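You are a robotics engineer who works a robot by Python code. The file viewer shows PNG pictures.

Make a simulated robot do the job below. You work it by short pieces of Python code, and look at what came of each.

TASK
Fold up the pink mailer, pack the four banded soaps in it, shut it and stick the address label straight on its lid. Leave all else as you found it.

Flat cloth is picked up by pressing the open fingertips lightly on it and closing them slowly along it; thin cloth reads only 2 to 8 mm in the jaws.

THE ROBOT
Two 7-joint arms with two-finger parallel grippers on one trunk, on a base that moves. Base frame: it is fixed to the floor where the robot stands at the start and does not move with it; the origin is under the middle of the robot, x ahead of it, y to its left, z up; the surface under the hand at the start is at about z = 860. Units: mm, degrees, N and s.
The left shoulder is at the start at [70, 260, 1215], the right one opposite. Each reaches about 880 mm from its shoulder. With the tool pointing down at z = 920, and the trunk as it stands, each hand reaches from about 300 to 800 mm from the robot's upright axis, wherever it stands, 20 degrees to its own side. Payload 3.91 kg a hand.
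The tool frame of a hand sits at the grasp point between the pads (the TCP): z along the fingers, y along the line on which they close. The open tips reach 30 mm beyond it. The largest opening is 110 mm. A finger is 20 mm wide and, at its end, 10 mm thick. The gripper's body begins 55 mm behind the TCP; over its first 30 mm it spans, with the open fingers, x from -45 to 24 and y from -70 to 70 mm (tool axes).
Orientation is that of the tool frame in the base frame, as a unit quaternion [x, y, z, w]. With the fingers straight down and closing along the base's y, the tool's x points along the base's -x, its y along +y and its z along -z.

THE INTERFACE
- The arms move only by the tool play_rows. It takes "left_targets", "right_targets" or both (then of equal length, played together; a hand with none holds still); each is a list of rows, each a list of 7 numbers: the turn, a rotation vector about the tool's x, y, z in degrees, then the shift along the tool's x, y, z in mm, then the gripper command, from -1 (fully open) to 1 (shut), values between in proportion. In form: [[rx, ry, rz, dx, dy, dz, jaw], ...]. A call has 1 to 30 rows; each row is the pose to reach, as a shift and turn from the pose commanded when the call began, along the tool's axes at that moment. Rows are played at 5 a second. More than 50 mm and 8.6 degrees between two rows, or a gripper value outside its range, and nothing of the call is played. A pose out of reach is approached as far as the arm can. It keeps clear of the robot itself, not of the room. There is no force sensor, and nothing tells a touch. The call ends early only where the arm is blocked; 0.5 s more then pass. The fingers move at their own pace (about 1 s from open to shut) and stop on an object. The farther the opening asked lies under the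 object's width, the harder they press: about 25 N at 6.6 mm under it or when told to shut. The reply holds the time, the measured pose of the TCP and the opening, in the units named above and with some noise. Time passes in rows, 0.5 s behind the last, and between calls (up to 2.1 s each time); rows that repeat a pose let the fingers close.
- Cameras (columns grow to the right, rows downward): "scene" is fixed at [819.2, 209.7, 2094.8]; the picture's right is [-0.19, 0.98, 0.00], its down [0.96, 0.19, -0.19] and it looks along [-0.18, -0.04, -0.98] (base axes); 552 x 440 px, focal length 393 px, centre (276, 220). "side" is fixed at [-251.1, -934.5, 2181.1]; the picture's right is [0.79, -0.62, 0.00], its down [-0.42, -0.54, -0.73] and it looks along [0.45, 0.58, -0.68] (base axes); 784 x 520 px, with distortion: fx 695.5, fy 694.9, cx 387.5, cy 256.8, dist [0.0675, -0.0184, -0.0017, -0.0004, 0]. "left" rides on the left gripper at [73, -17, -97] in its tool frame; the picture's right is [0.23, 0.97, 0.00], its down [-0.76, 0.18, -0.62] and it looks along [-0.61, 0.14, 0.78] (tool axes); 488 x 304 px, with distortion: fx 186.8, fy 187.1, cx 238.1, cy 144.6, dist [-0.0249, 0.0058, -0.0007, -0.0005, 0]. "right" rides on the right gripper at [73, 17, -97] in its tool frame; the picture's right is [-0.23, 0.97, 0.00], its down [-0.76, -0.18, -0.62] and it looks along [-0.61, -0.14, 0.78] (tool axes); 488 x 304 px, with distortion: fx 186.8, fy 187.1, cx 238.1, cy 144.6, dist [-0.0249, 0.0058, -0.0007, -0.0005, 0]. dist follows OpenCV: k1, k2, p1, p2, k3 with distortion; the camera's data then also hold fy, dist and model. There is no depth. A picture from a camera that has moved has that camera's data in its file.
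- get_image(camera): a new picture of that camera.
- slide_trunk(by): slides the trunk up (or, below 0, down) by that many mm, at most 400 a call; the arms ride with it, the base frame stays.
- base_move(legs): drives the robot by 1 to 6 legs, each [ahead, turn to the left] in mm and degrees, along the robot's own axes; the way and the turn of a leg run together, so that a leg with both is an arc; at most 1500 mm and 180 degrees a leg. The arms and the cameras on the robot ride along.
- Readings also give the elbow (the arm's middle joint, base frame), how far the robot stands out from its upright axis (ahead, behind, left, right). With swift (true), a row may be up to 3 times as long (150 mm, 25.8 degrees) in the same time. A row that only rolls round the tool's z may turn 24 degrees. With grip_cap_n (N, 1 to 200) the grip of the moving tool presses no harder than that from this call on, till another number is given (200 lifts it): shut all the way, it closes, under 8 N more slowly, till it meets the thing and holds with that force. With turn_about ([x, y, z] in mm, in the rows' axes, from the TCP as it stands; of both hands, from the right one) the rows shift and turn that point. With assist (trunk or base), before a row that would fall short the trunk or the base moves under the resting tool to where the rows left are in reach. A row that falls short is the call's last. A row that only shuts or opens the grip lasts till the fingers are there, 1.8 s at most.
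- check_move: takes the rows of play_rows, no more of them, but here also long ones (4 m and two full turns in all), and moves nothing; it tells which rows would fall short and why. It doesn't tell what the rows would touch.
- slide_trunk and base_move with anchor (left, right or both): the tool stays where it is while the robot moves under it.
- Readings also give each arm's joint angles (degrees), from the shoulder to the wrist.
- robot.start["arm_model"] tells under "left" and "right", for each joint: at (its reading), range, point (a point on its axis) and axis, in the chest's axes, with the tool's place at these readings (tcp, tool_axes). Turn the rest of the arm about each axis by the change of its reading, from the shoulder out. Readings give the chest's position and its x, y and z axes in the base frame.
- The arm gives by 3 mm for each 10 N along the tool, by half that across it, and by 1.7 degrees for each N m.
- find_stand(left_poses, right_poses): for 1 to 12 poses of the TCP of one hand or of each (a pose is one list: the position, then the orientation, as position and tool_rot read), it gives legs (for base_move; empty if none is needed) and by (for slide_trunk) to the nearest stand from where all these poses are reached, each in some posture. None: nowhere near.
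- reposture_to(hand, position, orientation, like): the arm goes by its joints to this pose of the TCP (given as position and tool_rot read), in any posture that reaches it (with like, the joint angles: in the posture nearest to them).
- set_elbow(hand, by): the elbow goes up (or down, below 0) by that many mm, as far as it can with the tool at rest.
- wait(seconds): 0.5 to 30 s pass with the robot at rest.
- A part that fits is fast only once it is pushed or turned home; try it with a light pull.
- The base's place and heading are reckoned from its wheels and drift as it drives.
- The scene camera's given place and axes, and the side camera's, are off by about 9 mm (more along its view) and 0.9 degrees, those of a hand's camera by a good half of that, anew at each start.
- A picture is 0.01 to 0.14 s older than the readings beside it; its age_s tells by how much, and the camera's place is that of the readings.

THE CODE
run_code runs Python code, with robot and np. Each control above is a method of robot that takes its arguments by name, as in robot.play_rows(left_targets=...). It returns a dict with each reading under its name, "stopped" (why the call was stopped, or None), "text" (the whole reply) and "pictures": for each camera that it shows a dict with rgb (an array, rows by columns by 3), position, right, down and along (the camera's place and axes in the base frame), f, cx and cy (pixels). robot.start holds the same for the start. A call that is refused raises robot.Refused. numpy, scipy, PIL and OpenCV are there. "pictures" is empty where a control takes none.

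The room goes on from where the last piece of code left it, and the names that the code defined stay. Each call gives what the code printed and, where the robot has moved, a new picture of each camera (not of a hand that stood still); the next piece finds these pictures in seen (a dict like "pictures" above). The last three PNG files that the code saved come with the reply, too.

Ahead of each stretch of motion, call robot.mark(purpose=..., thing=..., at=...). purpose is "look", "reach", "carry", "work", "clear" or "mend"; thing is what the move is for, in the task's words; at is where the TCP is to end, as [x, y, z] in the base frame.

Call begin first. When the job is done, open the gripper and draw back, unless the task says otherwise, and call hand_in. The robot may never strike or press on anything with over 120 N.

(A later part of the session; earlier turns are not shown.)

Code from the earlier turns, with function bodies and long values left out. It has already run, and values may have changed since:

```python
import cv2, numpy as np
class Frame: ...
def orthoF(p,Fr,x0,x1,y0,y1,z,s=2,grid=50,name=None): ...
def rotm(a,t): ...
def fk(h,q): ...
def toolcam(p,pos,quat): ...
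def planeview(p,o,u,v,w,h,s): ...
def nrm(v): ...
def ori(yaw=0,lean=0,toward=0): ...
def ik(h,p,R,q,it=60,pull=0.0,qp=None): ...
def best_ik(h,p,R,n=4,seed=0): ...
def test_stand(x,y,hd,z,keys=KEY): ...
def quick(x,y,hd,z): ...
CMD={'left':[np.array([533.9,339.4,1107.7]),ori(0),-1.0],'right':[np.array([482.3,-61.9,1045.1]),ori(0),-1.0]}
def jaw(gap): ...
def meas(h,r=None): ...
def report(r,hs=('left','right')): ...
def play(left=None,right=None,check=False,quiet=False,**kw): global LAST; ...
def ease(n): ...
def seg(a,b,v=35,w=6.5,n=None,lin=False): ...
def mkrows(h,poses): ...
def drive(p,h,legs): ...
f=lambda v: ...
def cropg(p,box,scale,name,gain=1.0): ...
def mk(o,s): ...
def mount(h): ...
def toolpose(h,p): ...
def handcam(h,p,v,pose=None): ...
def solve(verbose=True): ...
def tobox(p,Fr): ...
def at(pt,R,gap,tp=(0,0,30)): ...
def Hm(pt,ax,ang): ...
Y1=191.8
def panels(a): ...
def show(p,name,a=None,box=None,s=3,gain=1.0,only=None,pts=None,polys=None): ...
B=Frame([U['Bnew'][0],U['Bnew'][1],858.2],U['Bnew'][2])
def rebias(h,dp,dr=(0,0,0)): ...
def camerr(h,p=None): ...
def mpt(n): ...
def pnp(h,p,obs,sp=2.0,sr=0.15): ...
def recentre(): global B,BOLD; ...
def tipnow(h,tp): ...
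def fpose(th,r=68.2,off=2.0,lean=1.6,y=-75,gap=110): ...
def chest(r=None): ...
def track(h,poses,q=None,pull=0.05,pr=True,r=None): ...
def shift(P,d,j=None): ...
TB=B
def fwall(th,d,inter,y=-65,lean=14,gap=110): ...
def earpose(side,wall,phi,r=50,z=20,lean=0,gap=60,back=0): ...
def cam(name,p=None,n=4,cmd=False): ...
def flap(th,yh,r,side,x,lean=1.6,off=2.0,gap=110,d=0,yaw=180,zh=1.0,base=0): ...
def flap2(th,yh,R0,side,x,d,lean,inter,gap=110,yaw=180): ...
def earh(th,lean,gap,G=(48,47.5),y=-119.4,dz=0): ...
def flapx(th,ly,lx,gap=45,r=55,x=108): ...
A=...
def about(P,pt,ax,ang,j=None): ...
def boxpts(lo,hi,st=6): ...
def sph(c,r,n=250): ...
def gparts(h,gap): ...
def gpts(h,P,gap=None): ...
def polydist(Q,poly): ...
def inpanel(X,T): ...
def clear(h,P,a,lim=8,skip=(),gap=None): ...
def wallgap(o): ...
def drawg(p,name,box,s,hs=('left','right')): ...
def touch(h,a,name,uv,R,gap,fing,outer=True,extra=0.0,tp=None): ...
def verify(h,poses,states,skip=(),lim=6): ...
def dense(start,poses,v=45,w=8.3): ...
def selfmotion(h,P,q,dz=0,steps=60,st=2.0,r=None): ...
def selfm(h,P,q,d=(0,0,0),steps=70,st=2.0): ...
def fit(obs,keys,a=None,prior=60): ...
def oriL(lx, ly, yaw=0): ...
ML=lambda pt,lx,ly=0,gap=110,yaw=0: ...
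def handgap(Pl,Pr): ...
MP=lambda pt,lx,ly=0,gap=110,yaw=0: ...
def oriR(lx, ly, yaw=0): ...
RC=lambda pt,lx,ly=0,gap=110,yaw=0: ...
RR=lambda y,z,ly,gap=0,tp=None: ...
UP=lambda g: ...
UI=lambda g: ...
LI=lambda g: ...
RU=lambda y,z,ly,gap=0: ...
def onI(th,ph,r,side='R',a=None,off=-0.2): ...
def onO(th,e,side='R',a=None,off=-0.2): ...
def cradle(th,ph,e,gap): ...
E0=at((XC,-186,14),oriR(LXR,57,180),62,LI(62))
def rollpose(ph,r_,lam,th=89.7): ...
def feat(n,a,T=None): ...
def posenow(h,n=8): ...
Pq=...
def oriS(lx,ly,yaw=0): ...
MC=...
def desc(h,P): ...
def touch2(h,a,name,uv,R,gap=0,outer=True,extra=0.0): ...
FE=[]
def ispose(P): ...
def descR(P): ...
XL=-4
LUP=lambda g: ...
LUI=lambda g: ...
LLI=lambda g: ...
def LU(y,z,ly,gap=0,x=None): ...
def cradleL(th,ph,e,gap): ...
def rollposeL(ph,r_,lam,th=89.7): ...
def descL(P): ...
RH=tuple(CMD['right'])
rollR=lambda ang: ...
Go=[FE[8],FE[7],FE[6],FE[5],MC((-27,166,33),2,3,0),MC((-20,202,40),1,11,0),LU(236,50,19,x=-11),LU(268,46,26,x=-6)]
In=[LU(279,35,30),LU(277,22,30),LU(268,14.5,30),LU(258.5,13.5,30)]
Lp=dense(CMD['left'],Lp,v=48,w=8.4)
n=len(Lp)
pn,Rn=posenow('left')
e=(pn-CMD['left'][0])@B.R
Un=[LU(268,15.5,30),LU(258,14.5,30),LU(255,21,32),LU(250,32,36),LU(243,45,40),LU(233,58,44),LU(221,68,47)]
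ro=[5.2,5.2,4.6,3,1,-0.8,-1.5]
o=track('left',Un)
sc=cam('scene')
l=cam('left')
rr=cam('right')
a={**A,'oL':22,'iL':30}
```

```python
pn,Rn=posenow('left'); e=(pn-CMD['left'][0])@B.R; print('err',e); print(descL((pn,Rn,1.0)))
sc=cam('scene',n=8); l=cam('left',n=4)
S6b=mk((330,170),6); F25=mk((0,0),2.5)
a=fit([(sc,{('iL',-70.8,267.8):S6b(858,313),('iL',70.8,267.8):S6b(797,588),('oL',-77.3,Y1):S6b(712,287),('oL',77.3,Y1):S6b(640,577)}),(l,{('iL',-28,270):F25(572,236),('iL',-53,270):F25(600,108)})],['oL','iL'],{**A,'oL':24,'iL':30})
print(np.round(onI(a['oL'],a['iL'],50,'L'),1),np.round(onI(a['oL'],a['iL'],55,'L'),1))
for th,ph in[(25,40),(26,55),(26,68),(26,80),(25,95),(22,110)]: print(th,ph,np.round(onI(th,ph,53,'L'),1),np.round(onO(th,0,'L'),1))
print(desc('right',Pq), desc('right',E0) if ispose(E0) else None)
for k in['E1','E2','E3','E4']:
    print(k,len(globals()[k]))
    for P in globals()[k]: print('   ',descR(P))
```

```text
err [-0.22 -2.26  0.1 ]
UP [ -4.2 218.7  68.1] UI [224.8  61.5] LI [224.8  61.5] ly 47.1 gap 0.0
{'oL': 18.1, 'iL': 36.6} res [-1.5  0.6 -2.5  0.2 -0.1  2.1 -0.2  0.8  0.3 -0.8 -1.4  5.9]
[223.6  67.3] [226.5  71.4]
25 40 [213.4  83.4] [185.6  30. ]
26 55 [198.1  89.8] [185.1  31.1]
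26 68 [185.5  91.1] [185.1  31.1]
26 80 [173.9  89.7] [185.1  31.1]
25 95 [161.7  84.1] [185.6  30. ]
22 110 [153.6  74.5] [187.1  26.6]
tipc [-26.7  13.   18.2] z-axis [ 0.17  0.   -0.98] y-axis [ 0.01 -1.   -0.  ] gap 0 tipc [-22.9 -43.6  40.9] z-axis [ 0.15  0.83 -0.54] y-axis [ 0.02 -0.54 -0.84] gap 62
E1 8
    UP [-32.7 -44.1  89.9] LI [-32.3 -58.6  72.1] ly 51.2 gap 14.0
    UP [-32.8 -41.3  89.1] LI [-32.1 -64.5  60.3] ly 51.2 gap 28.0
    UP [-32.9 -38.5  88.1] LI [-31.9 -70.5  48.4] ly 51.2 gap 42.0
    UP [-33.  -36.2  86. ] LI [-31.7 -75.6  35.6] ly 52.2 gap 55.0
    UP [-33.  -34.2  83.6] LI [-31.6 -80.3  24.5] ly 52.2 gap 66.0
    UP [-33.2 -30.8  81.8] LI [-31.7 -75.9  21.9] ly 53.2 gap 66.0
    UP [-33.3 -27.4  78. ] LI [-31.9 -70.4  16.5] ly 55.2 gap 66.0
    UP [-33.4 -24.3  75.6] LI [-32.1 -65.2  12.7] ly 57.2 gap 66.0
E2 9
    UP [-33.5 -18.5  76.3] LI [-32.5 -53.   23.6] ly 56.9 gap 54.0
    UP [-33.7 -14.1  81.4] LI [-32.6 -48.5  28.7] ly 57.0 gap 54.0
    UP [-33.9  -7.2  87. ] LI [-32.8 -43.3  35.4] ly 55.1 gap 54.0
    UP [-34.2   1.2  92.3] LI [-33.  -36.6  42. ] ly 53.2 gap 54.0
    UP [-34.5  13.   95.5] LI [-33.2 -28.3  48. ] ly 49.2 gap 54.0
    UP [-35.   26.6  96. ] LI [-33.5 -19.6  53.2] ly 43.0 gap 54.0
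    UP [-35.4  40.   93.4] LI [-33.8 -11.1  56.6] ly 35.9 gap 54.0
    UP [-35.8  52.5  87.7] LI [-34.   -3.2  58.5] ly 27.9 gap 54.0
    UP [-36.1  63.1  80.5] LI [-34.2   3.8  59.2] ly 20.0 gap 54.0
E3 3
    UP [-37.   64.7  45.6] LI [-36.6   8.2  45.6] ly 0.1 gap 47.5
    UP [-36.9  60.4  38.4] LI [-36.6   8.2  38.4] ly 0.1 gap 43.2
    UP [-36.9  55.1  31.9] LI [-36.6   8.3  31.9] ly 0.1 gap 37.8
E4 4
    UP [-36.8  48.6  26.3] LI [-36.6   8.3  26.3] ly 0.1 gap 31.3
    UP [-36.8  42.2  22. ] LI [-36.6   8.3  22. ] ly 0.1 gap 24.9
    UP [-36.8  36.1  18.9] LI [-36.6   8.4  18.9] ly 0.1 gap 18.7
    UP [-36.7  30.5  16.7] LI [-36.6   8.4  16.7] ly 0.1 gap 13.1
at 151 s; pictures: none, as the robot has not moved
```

```python
rebias('left',(0,-2.8,0))
C1=[LU(212,73,48),LU(198,81.5,49),LU(184,88.5,50),LU(173,91.5,51)]
C2=[LU(y,z,ly,g) for y,z,ly,g in[(170,90,51,14),(167.5,89,51,28),(165,88,51,42),(162.5,86,52,55),(160.5,83.6,52,66),(157.3,81.8,53,66),(154,78,55,66),(151,75.6,57,66)]]
o=track('left',C1+C2); print(wallgap(o))
for P in C2[3:]: print(descL(P),round(min(v[:,2].min() for v in gpts('left',P).values()),1))
robot.mark(purpose='work',thing='left inner wall of the pink mailer (curl it over)',at=list(map(float,C2[-1][0])))
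r=play(left=C1+C2)
sc=cam('scene'); sd=cam('side'); l=cam('left'); rr=cam('right')
a={**A,'oL':22,'iL':110}
show(sc,'a.png',a,box=(330,170,510,290),s=6,gain=1.3)
show(l,'c.png',a,s=2.5)
camerr('left')
```

```text
left maxerr 0.0 min margin [92. 32. 34. 35. 29. 50. 65.] end q [  72.    9. -112.   37.  -50.   65.  102.] elbow [-223.  322.  347.] max elbow y 363
[65, 58, 52]
UP [ -4.  162.5  86. ] UI [168.   78.9] LI [201.9  35.6] ly 52.0 gap 55.0 28.5
UP [ -4.  160.5  83.6] UI [166.   76.5] LI [206.7  24.5] ly 52.0 gap 66.0 17.4
UP [ -4.  157.3  81.8] UI [162.7  74.6] LI [202.4  21.9] ly 53.0 gap 66.0 14.7
UP [ -4. 154.  78.] UI [159.2  70.6] LI [197.   16.6] ly 55.0 gap 66.0 9.2
UP [ -4.  151.   75.6] UI [155.9  68.1] LI [191.8  12.7] ly 57.0 gap 66.0 5.2
t 153.7 stopped None chest z 1334.9
left box [ -4.02 201.42  57.3 ] err [-0.02  0.29 -0.78] rot [ 0.02 -0.    0.21] gap 66.1 
    q [71.7, 10.0, -112.7, 38.1, -47.8, 64.2, 104.3] elbow [-226.  326.  349.]
right box [ -13.72 -117.84   44.8 ] err [0.75 0.   8.15] rot [ 0.81 -0.4  -0.04] gap 9.1 
    q [84.0, 19.7, -123.7, 118.1, -66.9, -29.2, 34.7] elbow [  88. -254.  419.]
left camerr [-1.74  0.44  0.15] [0.12 0.09 0.16]
at 154 s; pictures: scene, left, side, a.png, c.png
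```

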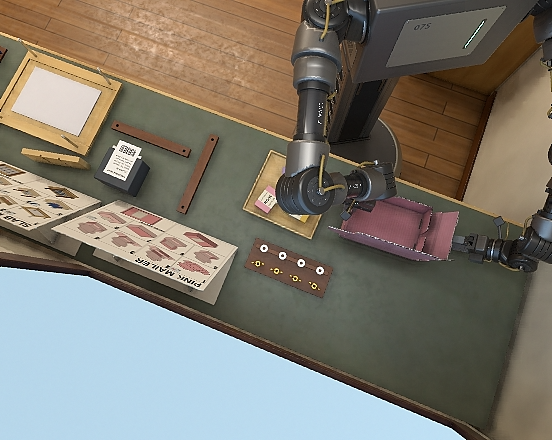

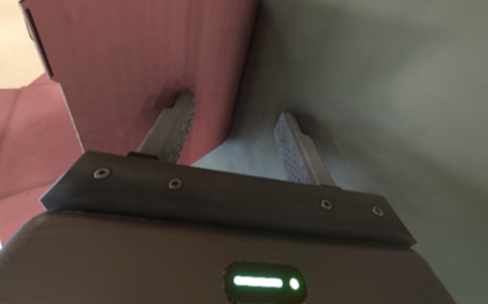

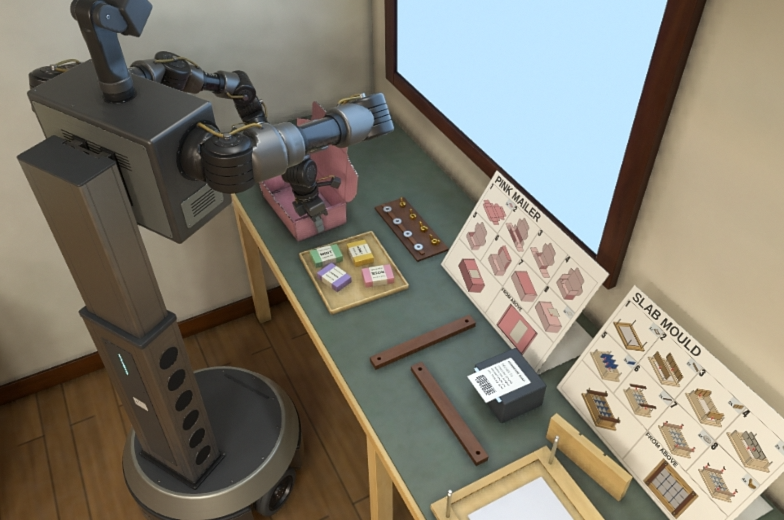

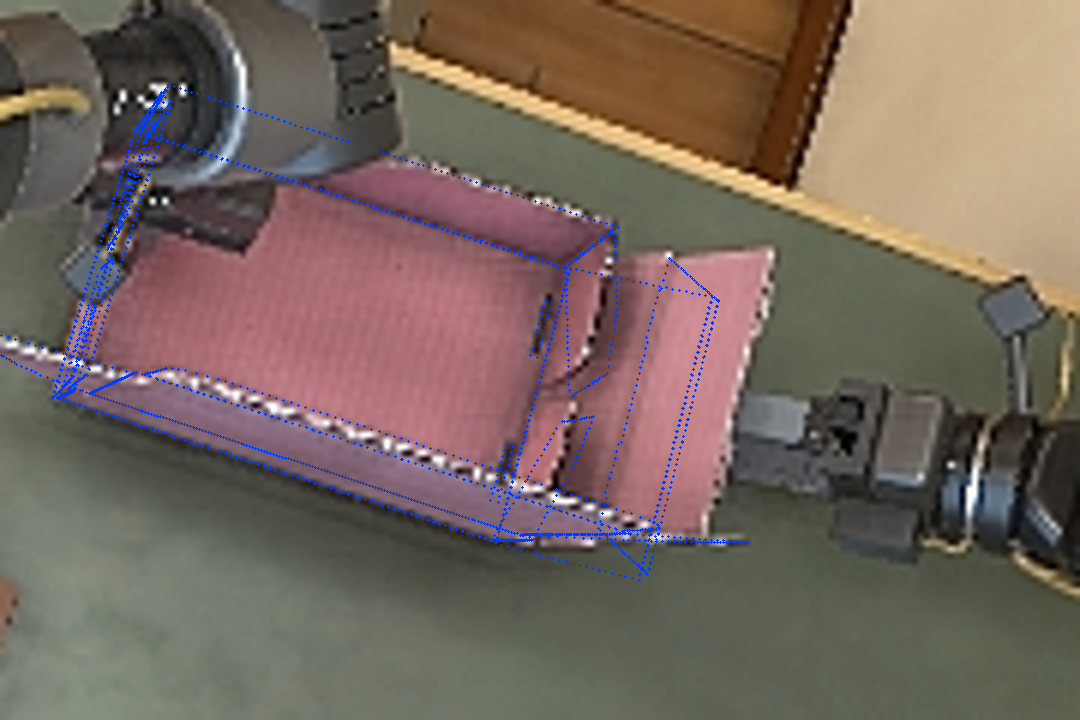

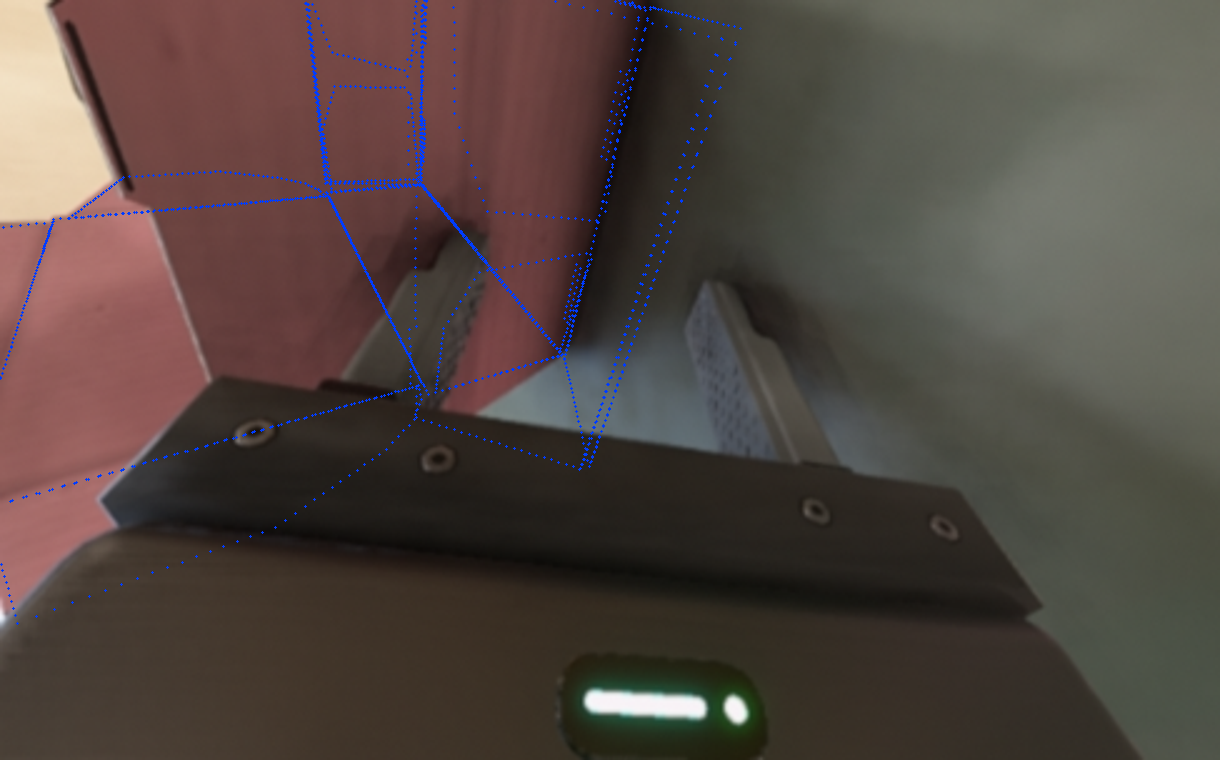

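```python
sc=cam('scene',n=10); l=cam('left',n=4)
a=fit([(sc,{('iL',-70.8,267.8):S6b(772,248)}),(l,{('iL',-28,270,0):F25(125,197),('iL',-53,270,0):F25(50,3)})],['oL','iL'],{**A,'oL':66,'iL':30})
a.update(eFL=87,eBL=87)
show(sc,'a.png',a,box=(400,190,480,280),s=11,gain=1.3)
show(l,'c.png',a,s=2.5,gain=1.3)
sd=cam('side',n=6); show(sd,'b.png',a,box=(220,90,340,210),s=7,gain=1.3,only=['oL','iL','sL'])
T=panels(a)[0]
pn,Rn=posenow('left')
for n in['oL','sL','iL']: print(n,np.round(inpanel(np.array([B.l(pn+Rn@np.array(tp(66),float)) for tp in (LUP,LUI)]),T[n]),1))
```

```text
{'oL': 70.2, 'iL': 10.7} res [-3.6 -0.9 -3.4 -3.6  1.3  8.9]
oL [[ -5.6 201.3  -2.8]
 [ -5.6 195.8  -9.9]]
sL [[ -5.6 200.9  -3.6]
 [ -5.6 194.8 -10.3]]
iL [[ -5.6 200.4  -3.8]
 [ -5.6 193.8  -9.9]]
at 154 s; pictures: a.png, c.png, b.png
```

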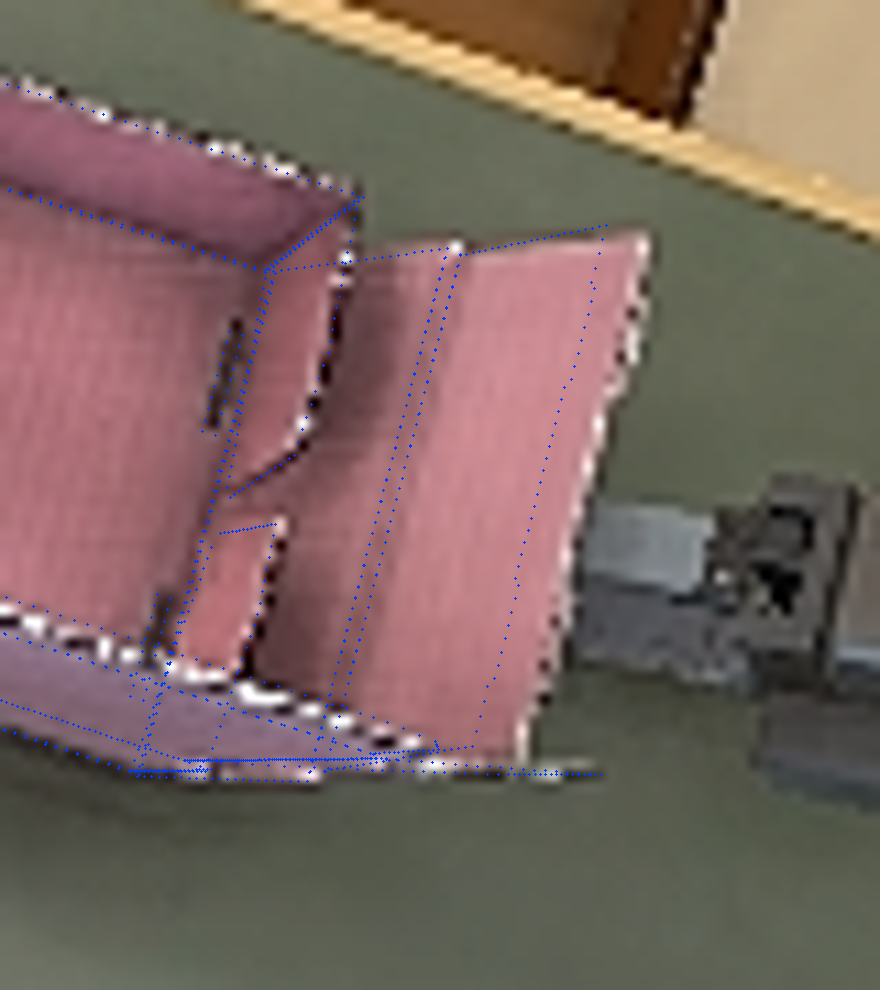

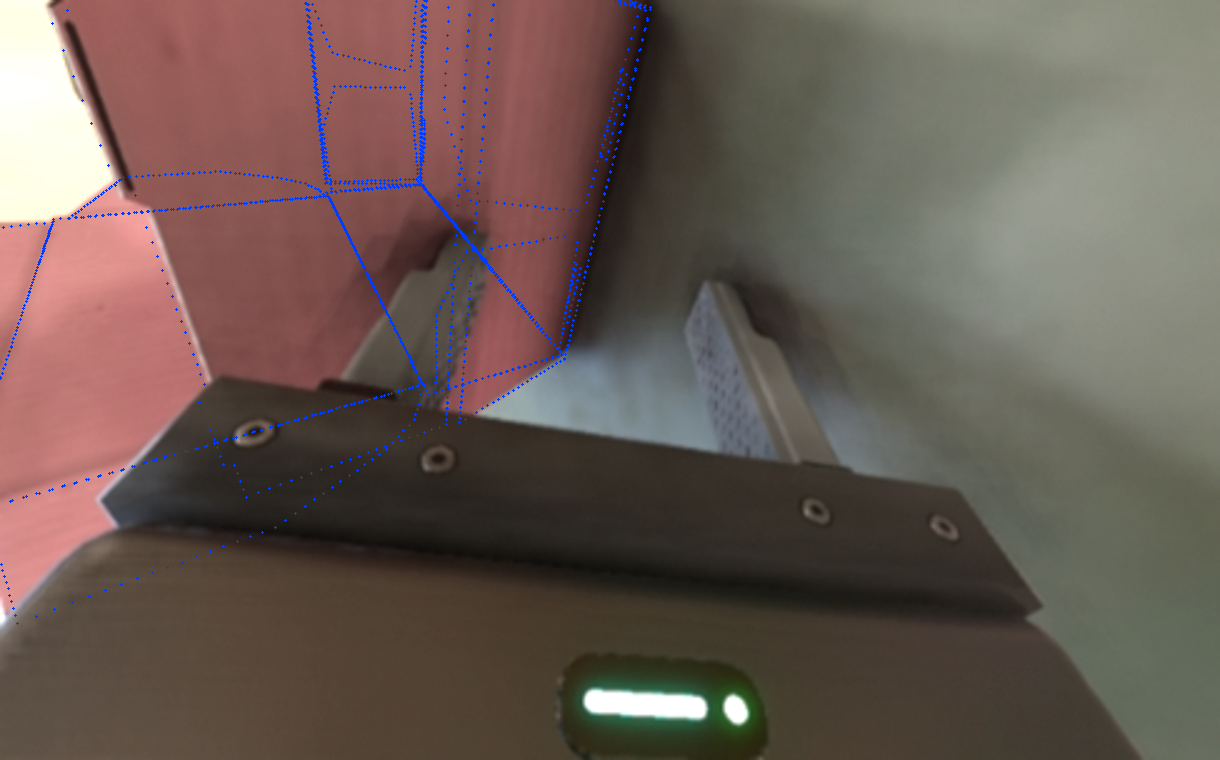

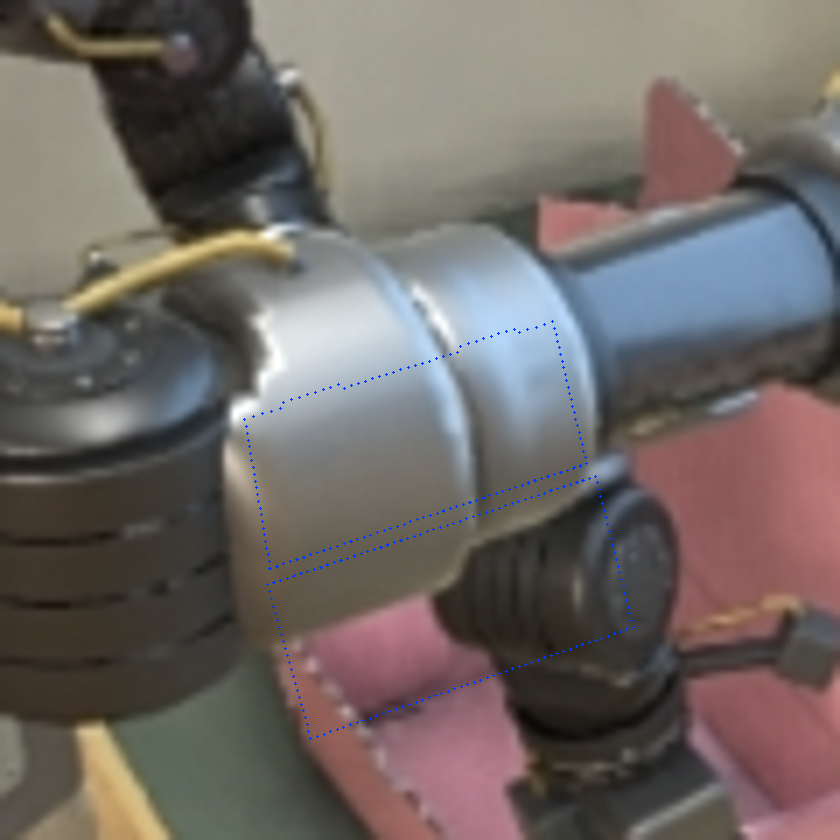

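```python
A.update(oL=69.5,iL=3,eFL=87,eBL=87)
K1=[LU(152,85,56,66),LU(150,98,54,66),LU(141,112,52,66),LU(126,120,50,66),LU(110,121,49,66),LU(96,117,49,65)]
K2=[]
for th,ph,e,g in[(88,47,13,62),(89,62,13,60),(89,77,13,57),(89,92,13,54)]:
    P,r_,lam=cradleL(th,ph,e,g); K2.append(P); print(descL(P),round(r_,1))
for P in K1: print(descL(P))
st=[(69,6),(68,14),(70,24),(77,30),(84,30),(89,30),(88,47),(89,62),(89,77),(89,92)]
for P,(th,ph) in zip(K1+K2,st): print(th,ph,clear('left',P,{**A,'oL':th,'iL':ph},lim=12))
o=track('left',K1+K2); print(wallgap(o))
```

```text
UP [ -4.   84.9 118.5] UI [ 89.8 111. ] LI [123.8  59.1] ly 56.7 gap 62.0 44.7
UP [ -4.   73.3 107.2] UI [ 79.7 100.9] LI [122.8  59.2] ly 44.1 gap 60.0 44.9
UP [-4.  67.  94.4] UI [74.6 89.6] LI [122.8  59.2] ly 32.2 gap 57.0 44.7
UP [-4.  63.5 80.5] UI [72.  77.4] LI [122.8  59.2] ly 19.7 gap 54.0 45.0
UP [ -4. 152.  85.] UI [157.   77.5] LI [193.9  22.8] ly 56.0 gap 66.0
UP [ -4. 150.  98.] UI [155.3  90.7] LI [194.1  37.3] ly 54.0 gap 66.0
UP [ -4. 141. 112.] UI [146.5 104.9] LI [187.2  52.9] ly 52.0 gap 66.0
UP [ -4. 126. 120.] UI [131.8 113.1] LI [174.2  62.5] ly 50.0 gap 66.0
UP [ -4. 110. 121.] UI [115.9 114.2] LI [159.2  64.4] ly 49.0 gap 66.0
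UP [ -4.  96. 117.] UI [101.9 110.2] LI [144.5  61.2] ly 49.0 gap 65.0
69 6 ['f-/sL:8', 'f-/iL:0']
68 14 ['f-/iL:0']
70 24 ['f-/iL:0']
77 30 ['f-/iL:1']
84 30 ['f-/iL:0']
89 30 ['f-/iL:0']
88 47 ['f+/eFL:0', 'f+/eBL:4', 'f+/oL:0', 'f+/sL:11', 'f-/iL:0']
89 62 ['f+/eFL:0', 'f+/eBL:4', 'f+/oL:0', 'f+/sL:9', 'f-/iL:0']
89 77 ['f+/eFL:0', 'f+/eBL:4', 'f+/oL:0', 'f+/sL:7', 'f-/iL:0']
89 92 ['f+/eFL:0', 'f+/eBL:4', 'f+/oL:0', 'f+/sL:5', 'f+/iL:11', 'f-/iL:0']
left maxerr 0.0 min margin [91. 30. 36. 39. 18. 54. 42.] end q [ 79.   7. -98.  75. -66.   8. 130.] elbow [-201.  317.  404.] max elbow y 364
[65, 78, 75]
at 154 s; pictures: none, as the robot has not moved
```

```python
K2[0]=at((XL,89,110.5),oriS(0,48,0),63,LUI(63))
K2[1]=at((XL,79.7,100.9),oriS(0,42,0),60,LUI(60))
Ps=dense(CMD['left'],K1+K2,v=45,w=7); print(len(Ps))
robot.mark(purpose='work',thing='left side wall of the pink mailer (raise it, fold the inner wall over)',at=list(map(float,Ps[-1][0])))
r=play(left=Ps)
sc=cam('scene'); sd=cam('side'); l=cam('left'); rr=cam('right')
a={**A,'oL':89,'iL':92,'eFL':90,'eBL':90}
show(sc,'a.png',a,box=(330,170,510,290),s=6,gain=1.3)
show(l,'c.png',a,s=2.5,gain=1.2)
show(rr,'b.png',a,s=2.5)
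camerr('left')
```

```text
12
t 156.6 stopped None chest z 1332.9
left box [ -3.57 108.    98.5 ] err [ 0.43 -0.38 -0.38] rot [-0.11  0.05  0.21] gap 54.1 
    q [81.3, 7.2, -101.3, 75.5, -62.9, 9.9, 131.5] elbow [-198.  315.  412.]
right box [ -13.73 -117.74   44.8 ] err [0.74 0.1  8.15] rot [ 0.81 -0.4  -0.04] gap 9.1 
    q [84.3, 19.7, -123.5, 118.4, -67.2, -28.9, 35.0] elbow [  93. -254.  422.]
left camerr [1.11 1.36 0.13] [-0.1   0.03  0.26]
at 157 s; pictures: scene, left, side, a.png, c.png, b.png
```

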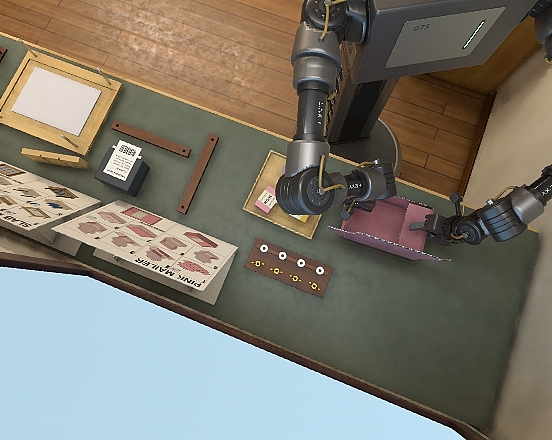

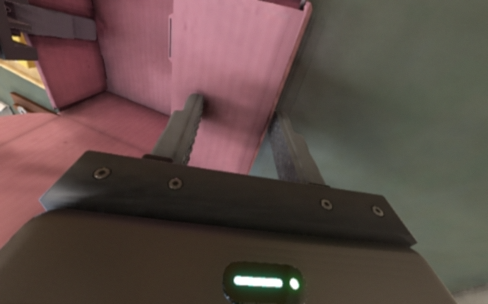

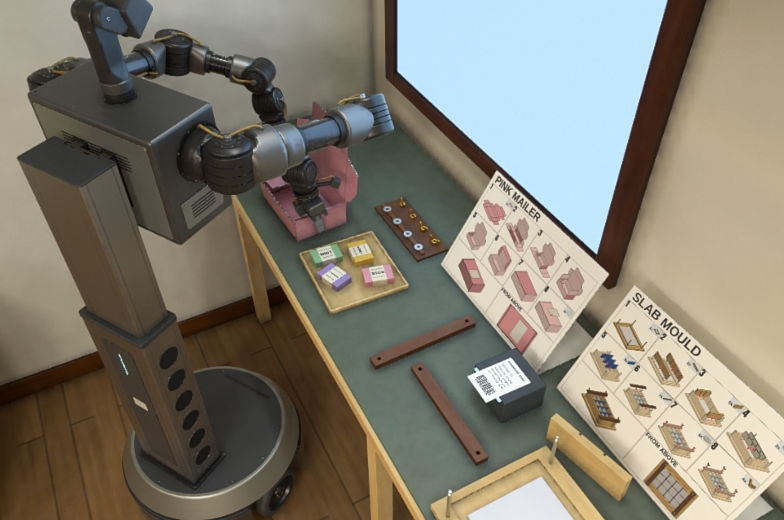

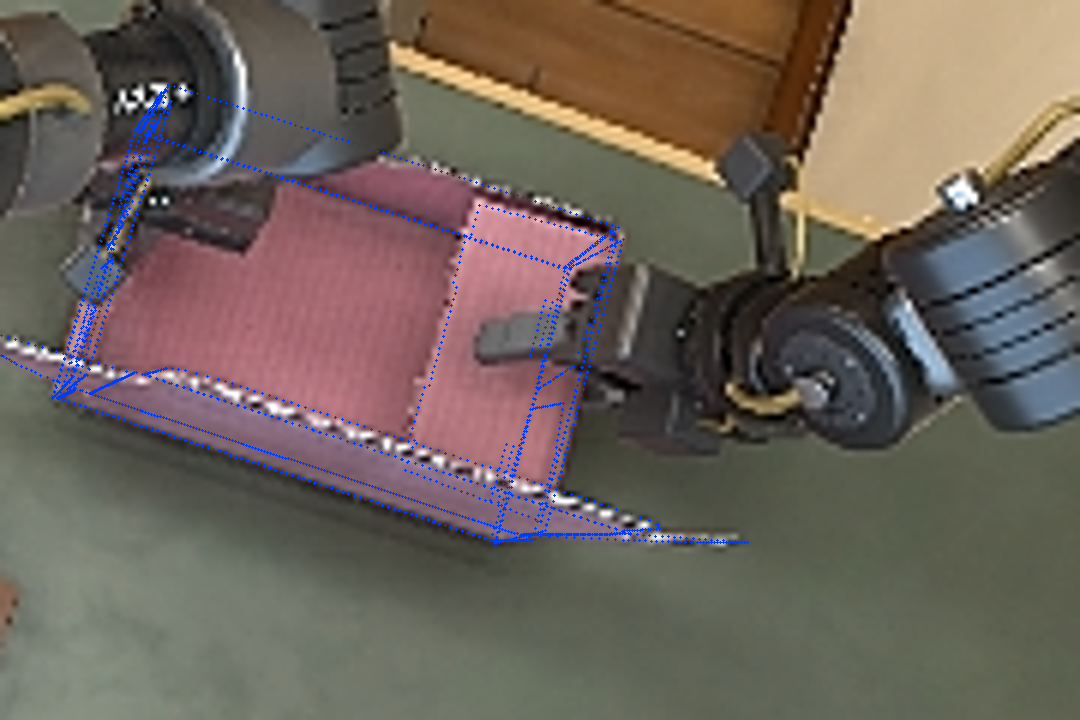

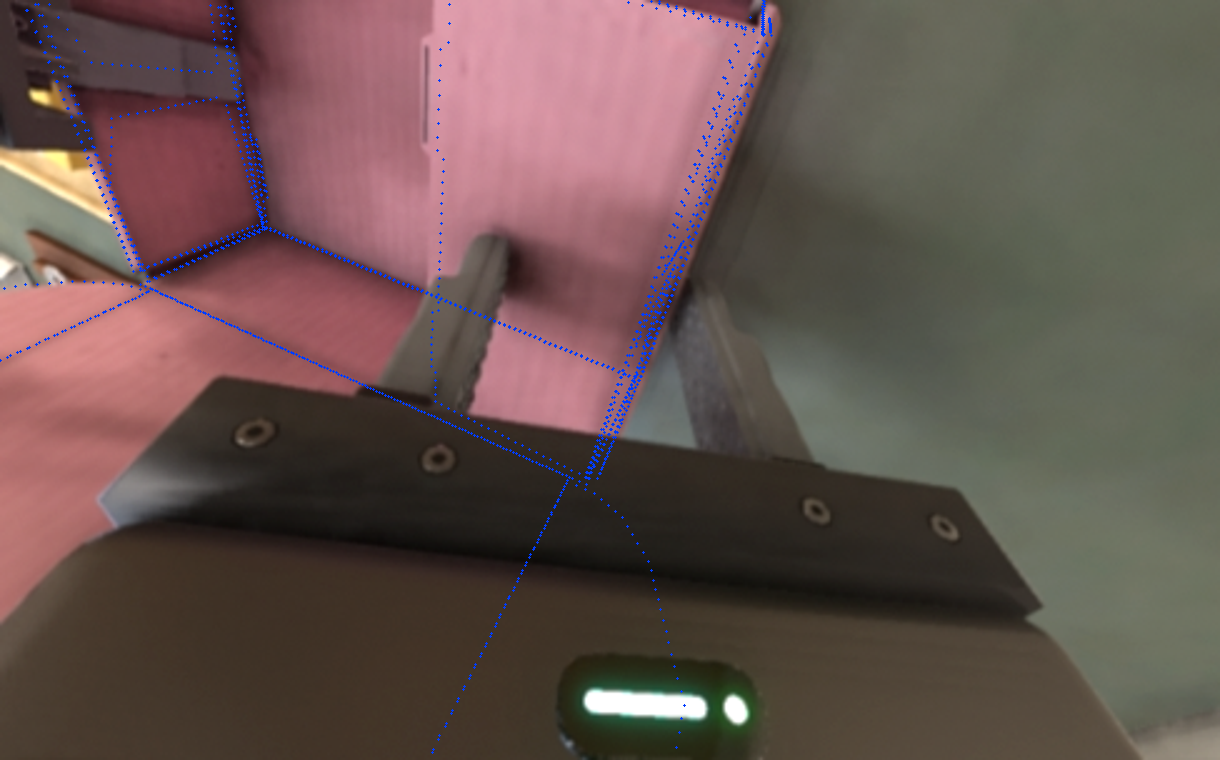

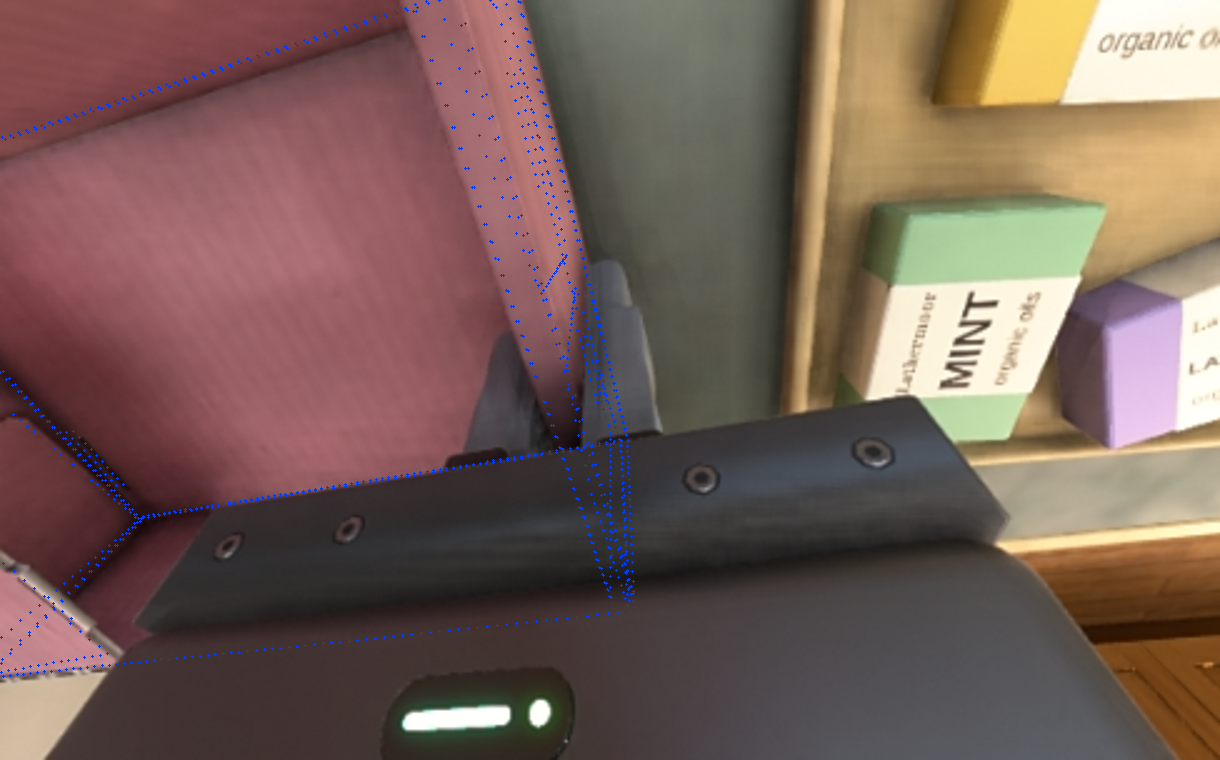

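```python
A.update(oL=89.5,iL=92,eFL=90,eBL=90)
RP=[]
for ph,lam in[(102,14),(113,8),(124,3),(135,0),(146,0),(156,0),(164,0)]:
    P,g=rollposeL(ph,45,lam); RP.append(P); print(ph,descL(P),clear('left',P,{**A,'iL':ph},lim=8,skip=('eFL','eBL')))
o=track('left',RP); print(wallgap(o),handgap(RP[-1],CMD['right']))
robot.mark(purpose='work',thing='left inner wall of the pink mailer (roll it down)',at=list(map(float,RP[-1][0])))
r=play(left=RP)
sc=cam('scene'); sd=cam('side'); l=cam('left'); rr=cam('right')
a={**A,'iL':164}
show(sc,'a.png',a,box=(330,170,510,290),s=6,gain=1.3)
show(l,'c.png',a,s=2.5,gain=1.2)
show(rr,'b.png',None,box=(0,100,160,304),s=5,gain=1.5)
camerr('left')
```

```text
102 UP [-4.  62.7 70.7] UI [71.4 68.6] LI [122.1  55.9] ly 14.0 gap 52.2 ['f+/oL:0', 'f+/sL:4', 'f-/iL:0']
113 UP [-4.  64.4 61. ] UI [73.3 59.7] LI [122.1  52.9] ly 8.0 gap 49.2 ['f+/oL:0', 'f+/sL:3', 'f-/iL:0']
124 UP [-4.  67.9 51.9] UI [76.9 51.5] LI [122.1  49.1] ly 3.0 gap 45.2 ['f+/oL:0', 'f+/sL:1', 'f+/iL:8', 'f-/iL:0']
135 UP [-4.  72.9 44. ] UI [81.9 44. ] LI [122.  44.] ly -0.0 gap 40.2 ['f+/oL:0', 'f+/sL:0', 'f+/iL:7', 'f-/iL:0']
146 UP [-4.  79.1 37.7] UI [88.1 37.7] LI [122.   37.7] ly -0.0 gap 33.9 ['f+/oL:0', 'f+/sL:0', 'f+/iL:7', 'f-/iL:0']
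156 UP [-4.  85.7 33.1] UI [94.7 33.1] LI [122.   33.1] ly -0.0 gap 27.3 ['f+/oL:0', 'f+/sL:1', 'f+/iL:7', 'f-/iL:0']
164 UP [-4.  91.5 30.3] UI [100.5  30.3] LI [122.   30.3] ly -0.0 gap 21.5 ['f+/oL:0', 'f+/sL:1', 'f+/iL:7', 'f-/iL:0']
left maxerr 0.0 min margin [ 87.  19.  38.  69.  13. 109.  33.] end q [  82.   -3. -109.   71.  -70.   -2.  137.] elbow [-171.  253.  411.] max elbow y 299
[127, 268, 284] (112, 'body', 'body')
t 159.2 stopped None chest z 1336.6
left box [ -2.75 111.54  60.4 ] err [ 1.25  0.34 -2.43] rot [0.   0.   0.22] gap 21.8 
    q [81.3, -3.6, -109.4, 70.1, -69.5, -1.9, 137.2] elbow [-167.  253.  414.]
right box [ -13.83 -117.76   44.7 ] err [0.64 0.09 8.05] rot [ 0.81 -0.4  -0.04] gap 9.1 
    q [84.2, 19.4, -124.4, 118.0, -66.2, -29.2, 34.7] elbow [  91. -254.  426.]
left camerr [ 1.71  0.68 -1.19] [-0.06 -0.12  0.07]
at 159 s; pictures: scene, left, side, a.png, c.png, b.png
```

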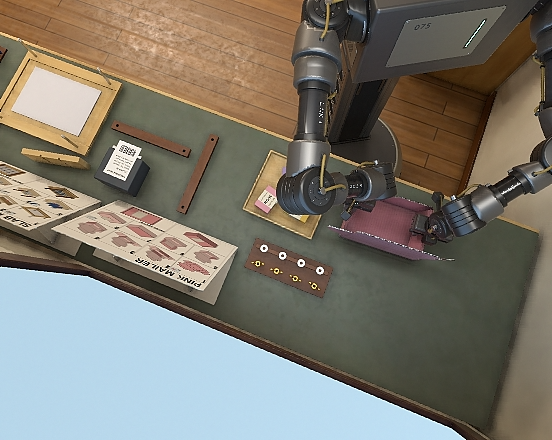

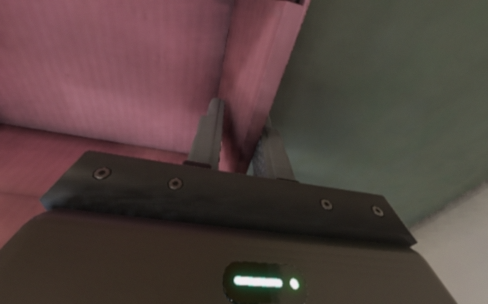

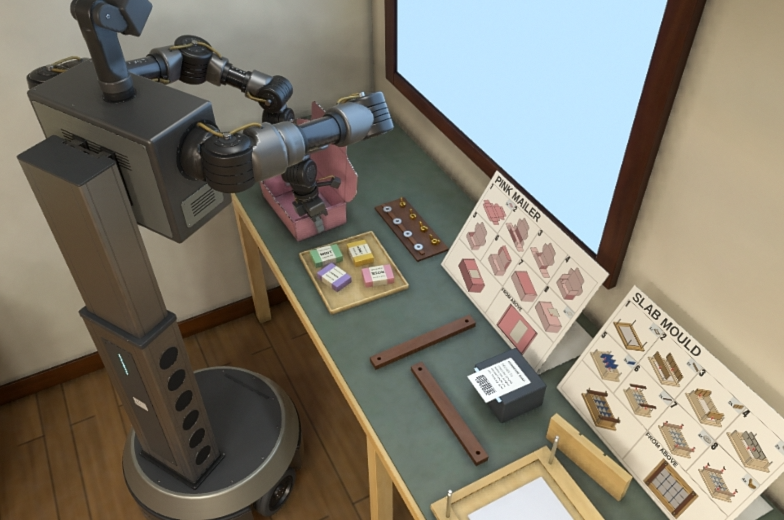

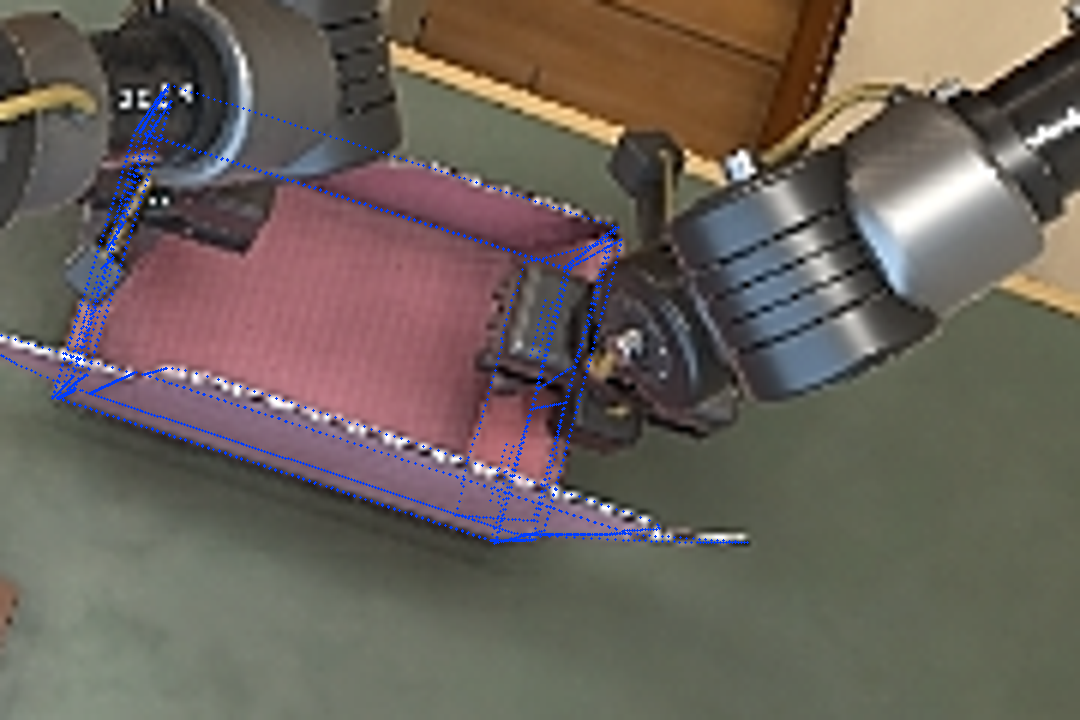

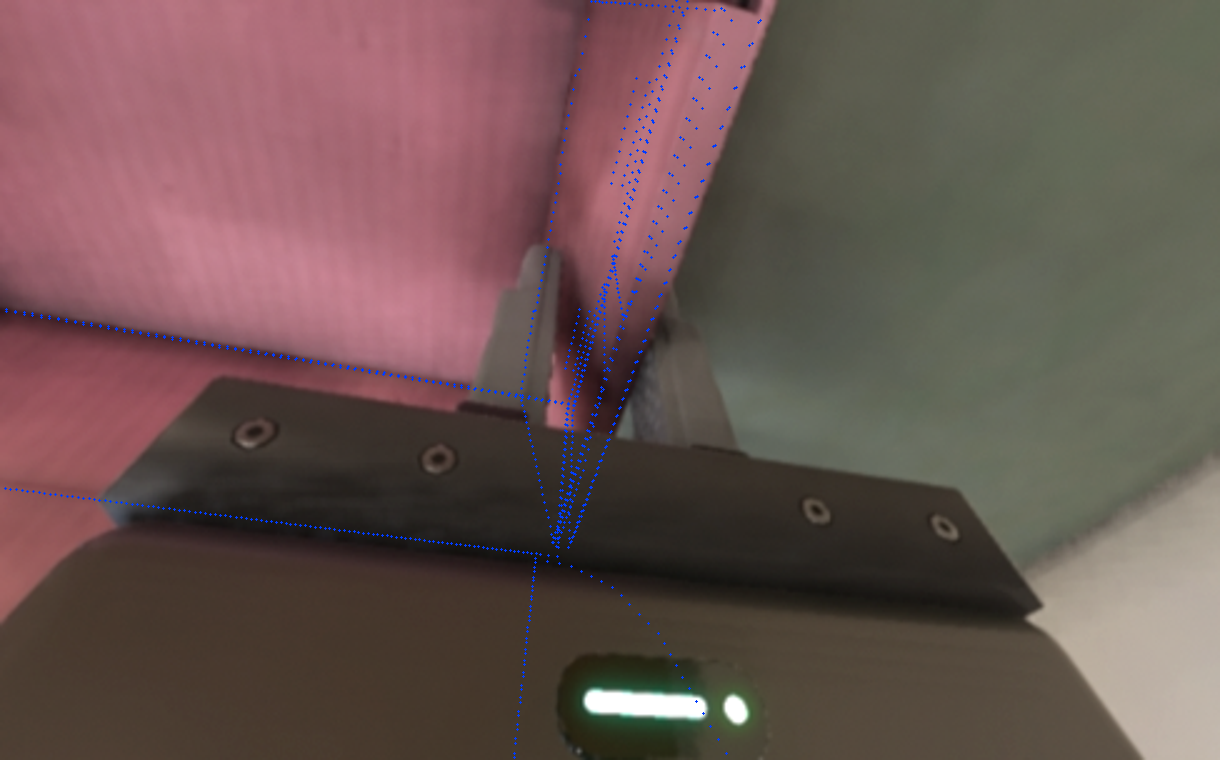

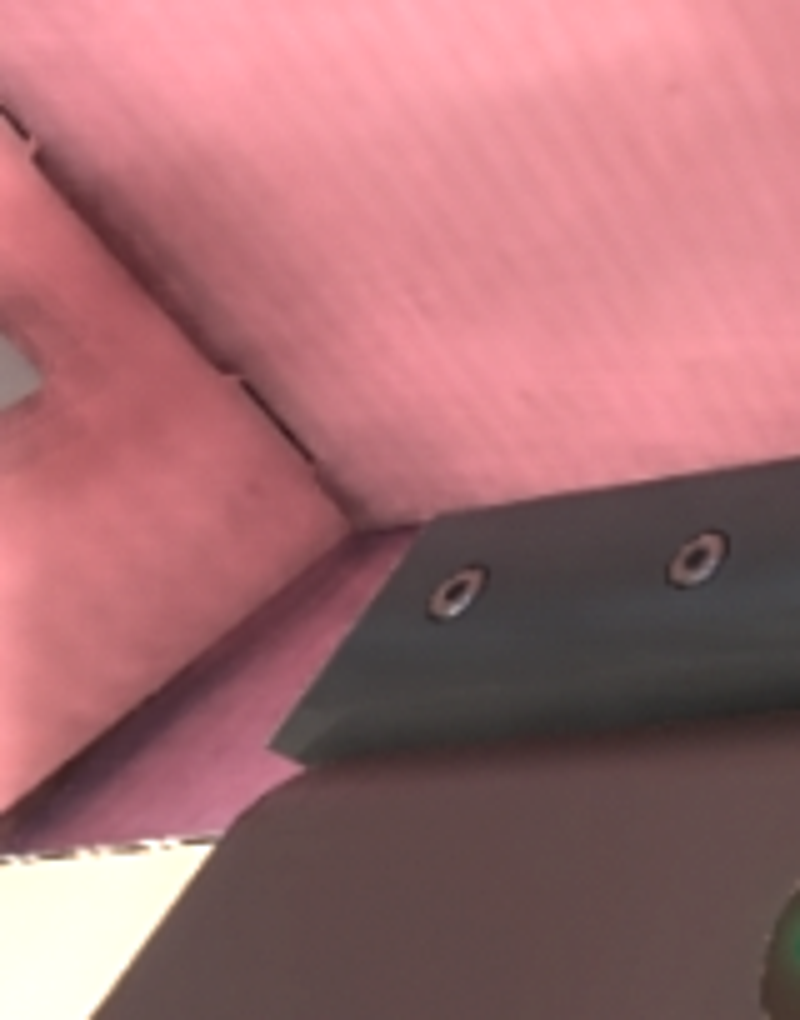

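```python
def sq(lam,g,j,z=31,y=122.2): 
    P=at((XL,y,z),oriS(0,lam,0),g,LLI(g)); return (P[0],P[1],jaw(j) if j>=0 else 1.0)
SQ=[sq(2.5,19,15),sq(5,16.5,7),sq(7,14.5,-1),sq(6.5,14,-1),sq(3.5,11.5,-1,30.5),sq(0,9.2,-1,30)]
robot.mark(purpose='work',thing='left inner wall of the pink mailer (press it out against the ears)',at=list(map(float,SQ[-1][0])))
r=play(left=SQ)
sc=cam('scene'); l=cam('left'); rr=cam('right',n=8)
a={**A,'iL':180}
show(sc,'a.png',a,box=(330,170,510,290),s=6,gain=1.3)
show(l,'c.png',a,s=2.5,gain=1.2)
show(rr,'b.png',None,box=(0,100,160,304),s=5,gain=1.5)
camerr('left')
```

```text
t 161.1 stopped None chest z 1336.8
left box [ -2.67 117.51  62.9 ] err [ 1.33 -0.09  0.4 ] rot [-0.01  0.11  0.22] gap 8.6 
    q [81.3, -2.8, -108.9, 70.4, -69.9, -2.0, 136.5] elbow [-169.  256.  413.]
right box [ -13.84 -117.66   44.6 ] err [0.62 0.19 7.95] rot [ 0.89 -0.16  0.08] gap 9.1 
    q [84.2, 19.4, -124.4, 118.0, -66.2, -29.2, 34.7] elbow [  91. -254.  426.]
left camerr [ 1.85 -0.27  0.9 ] [-0.03 -0.    0.22]
at 161 s; pictures: scene, left, side, a.png, c.png, b.png
```

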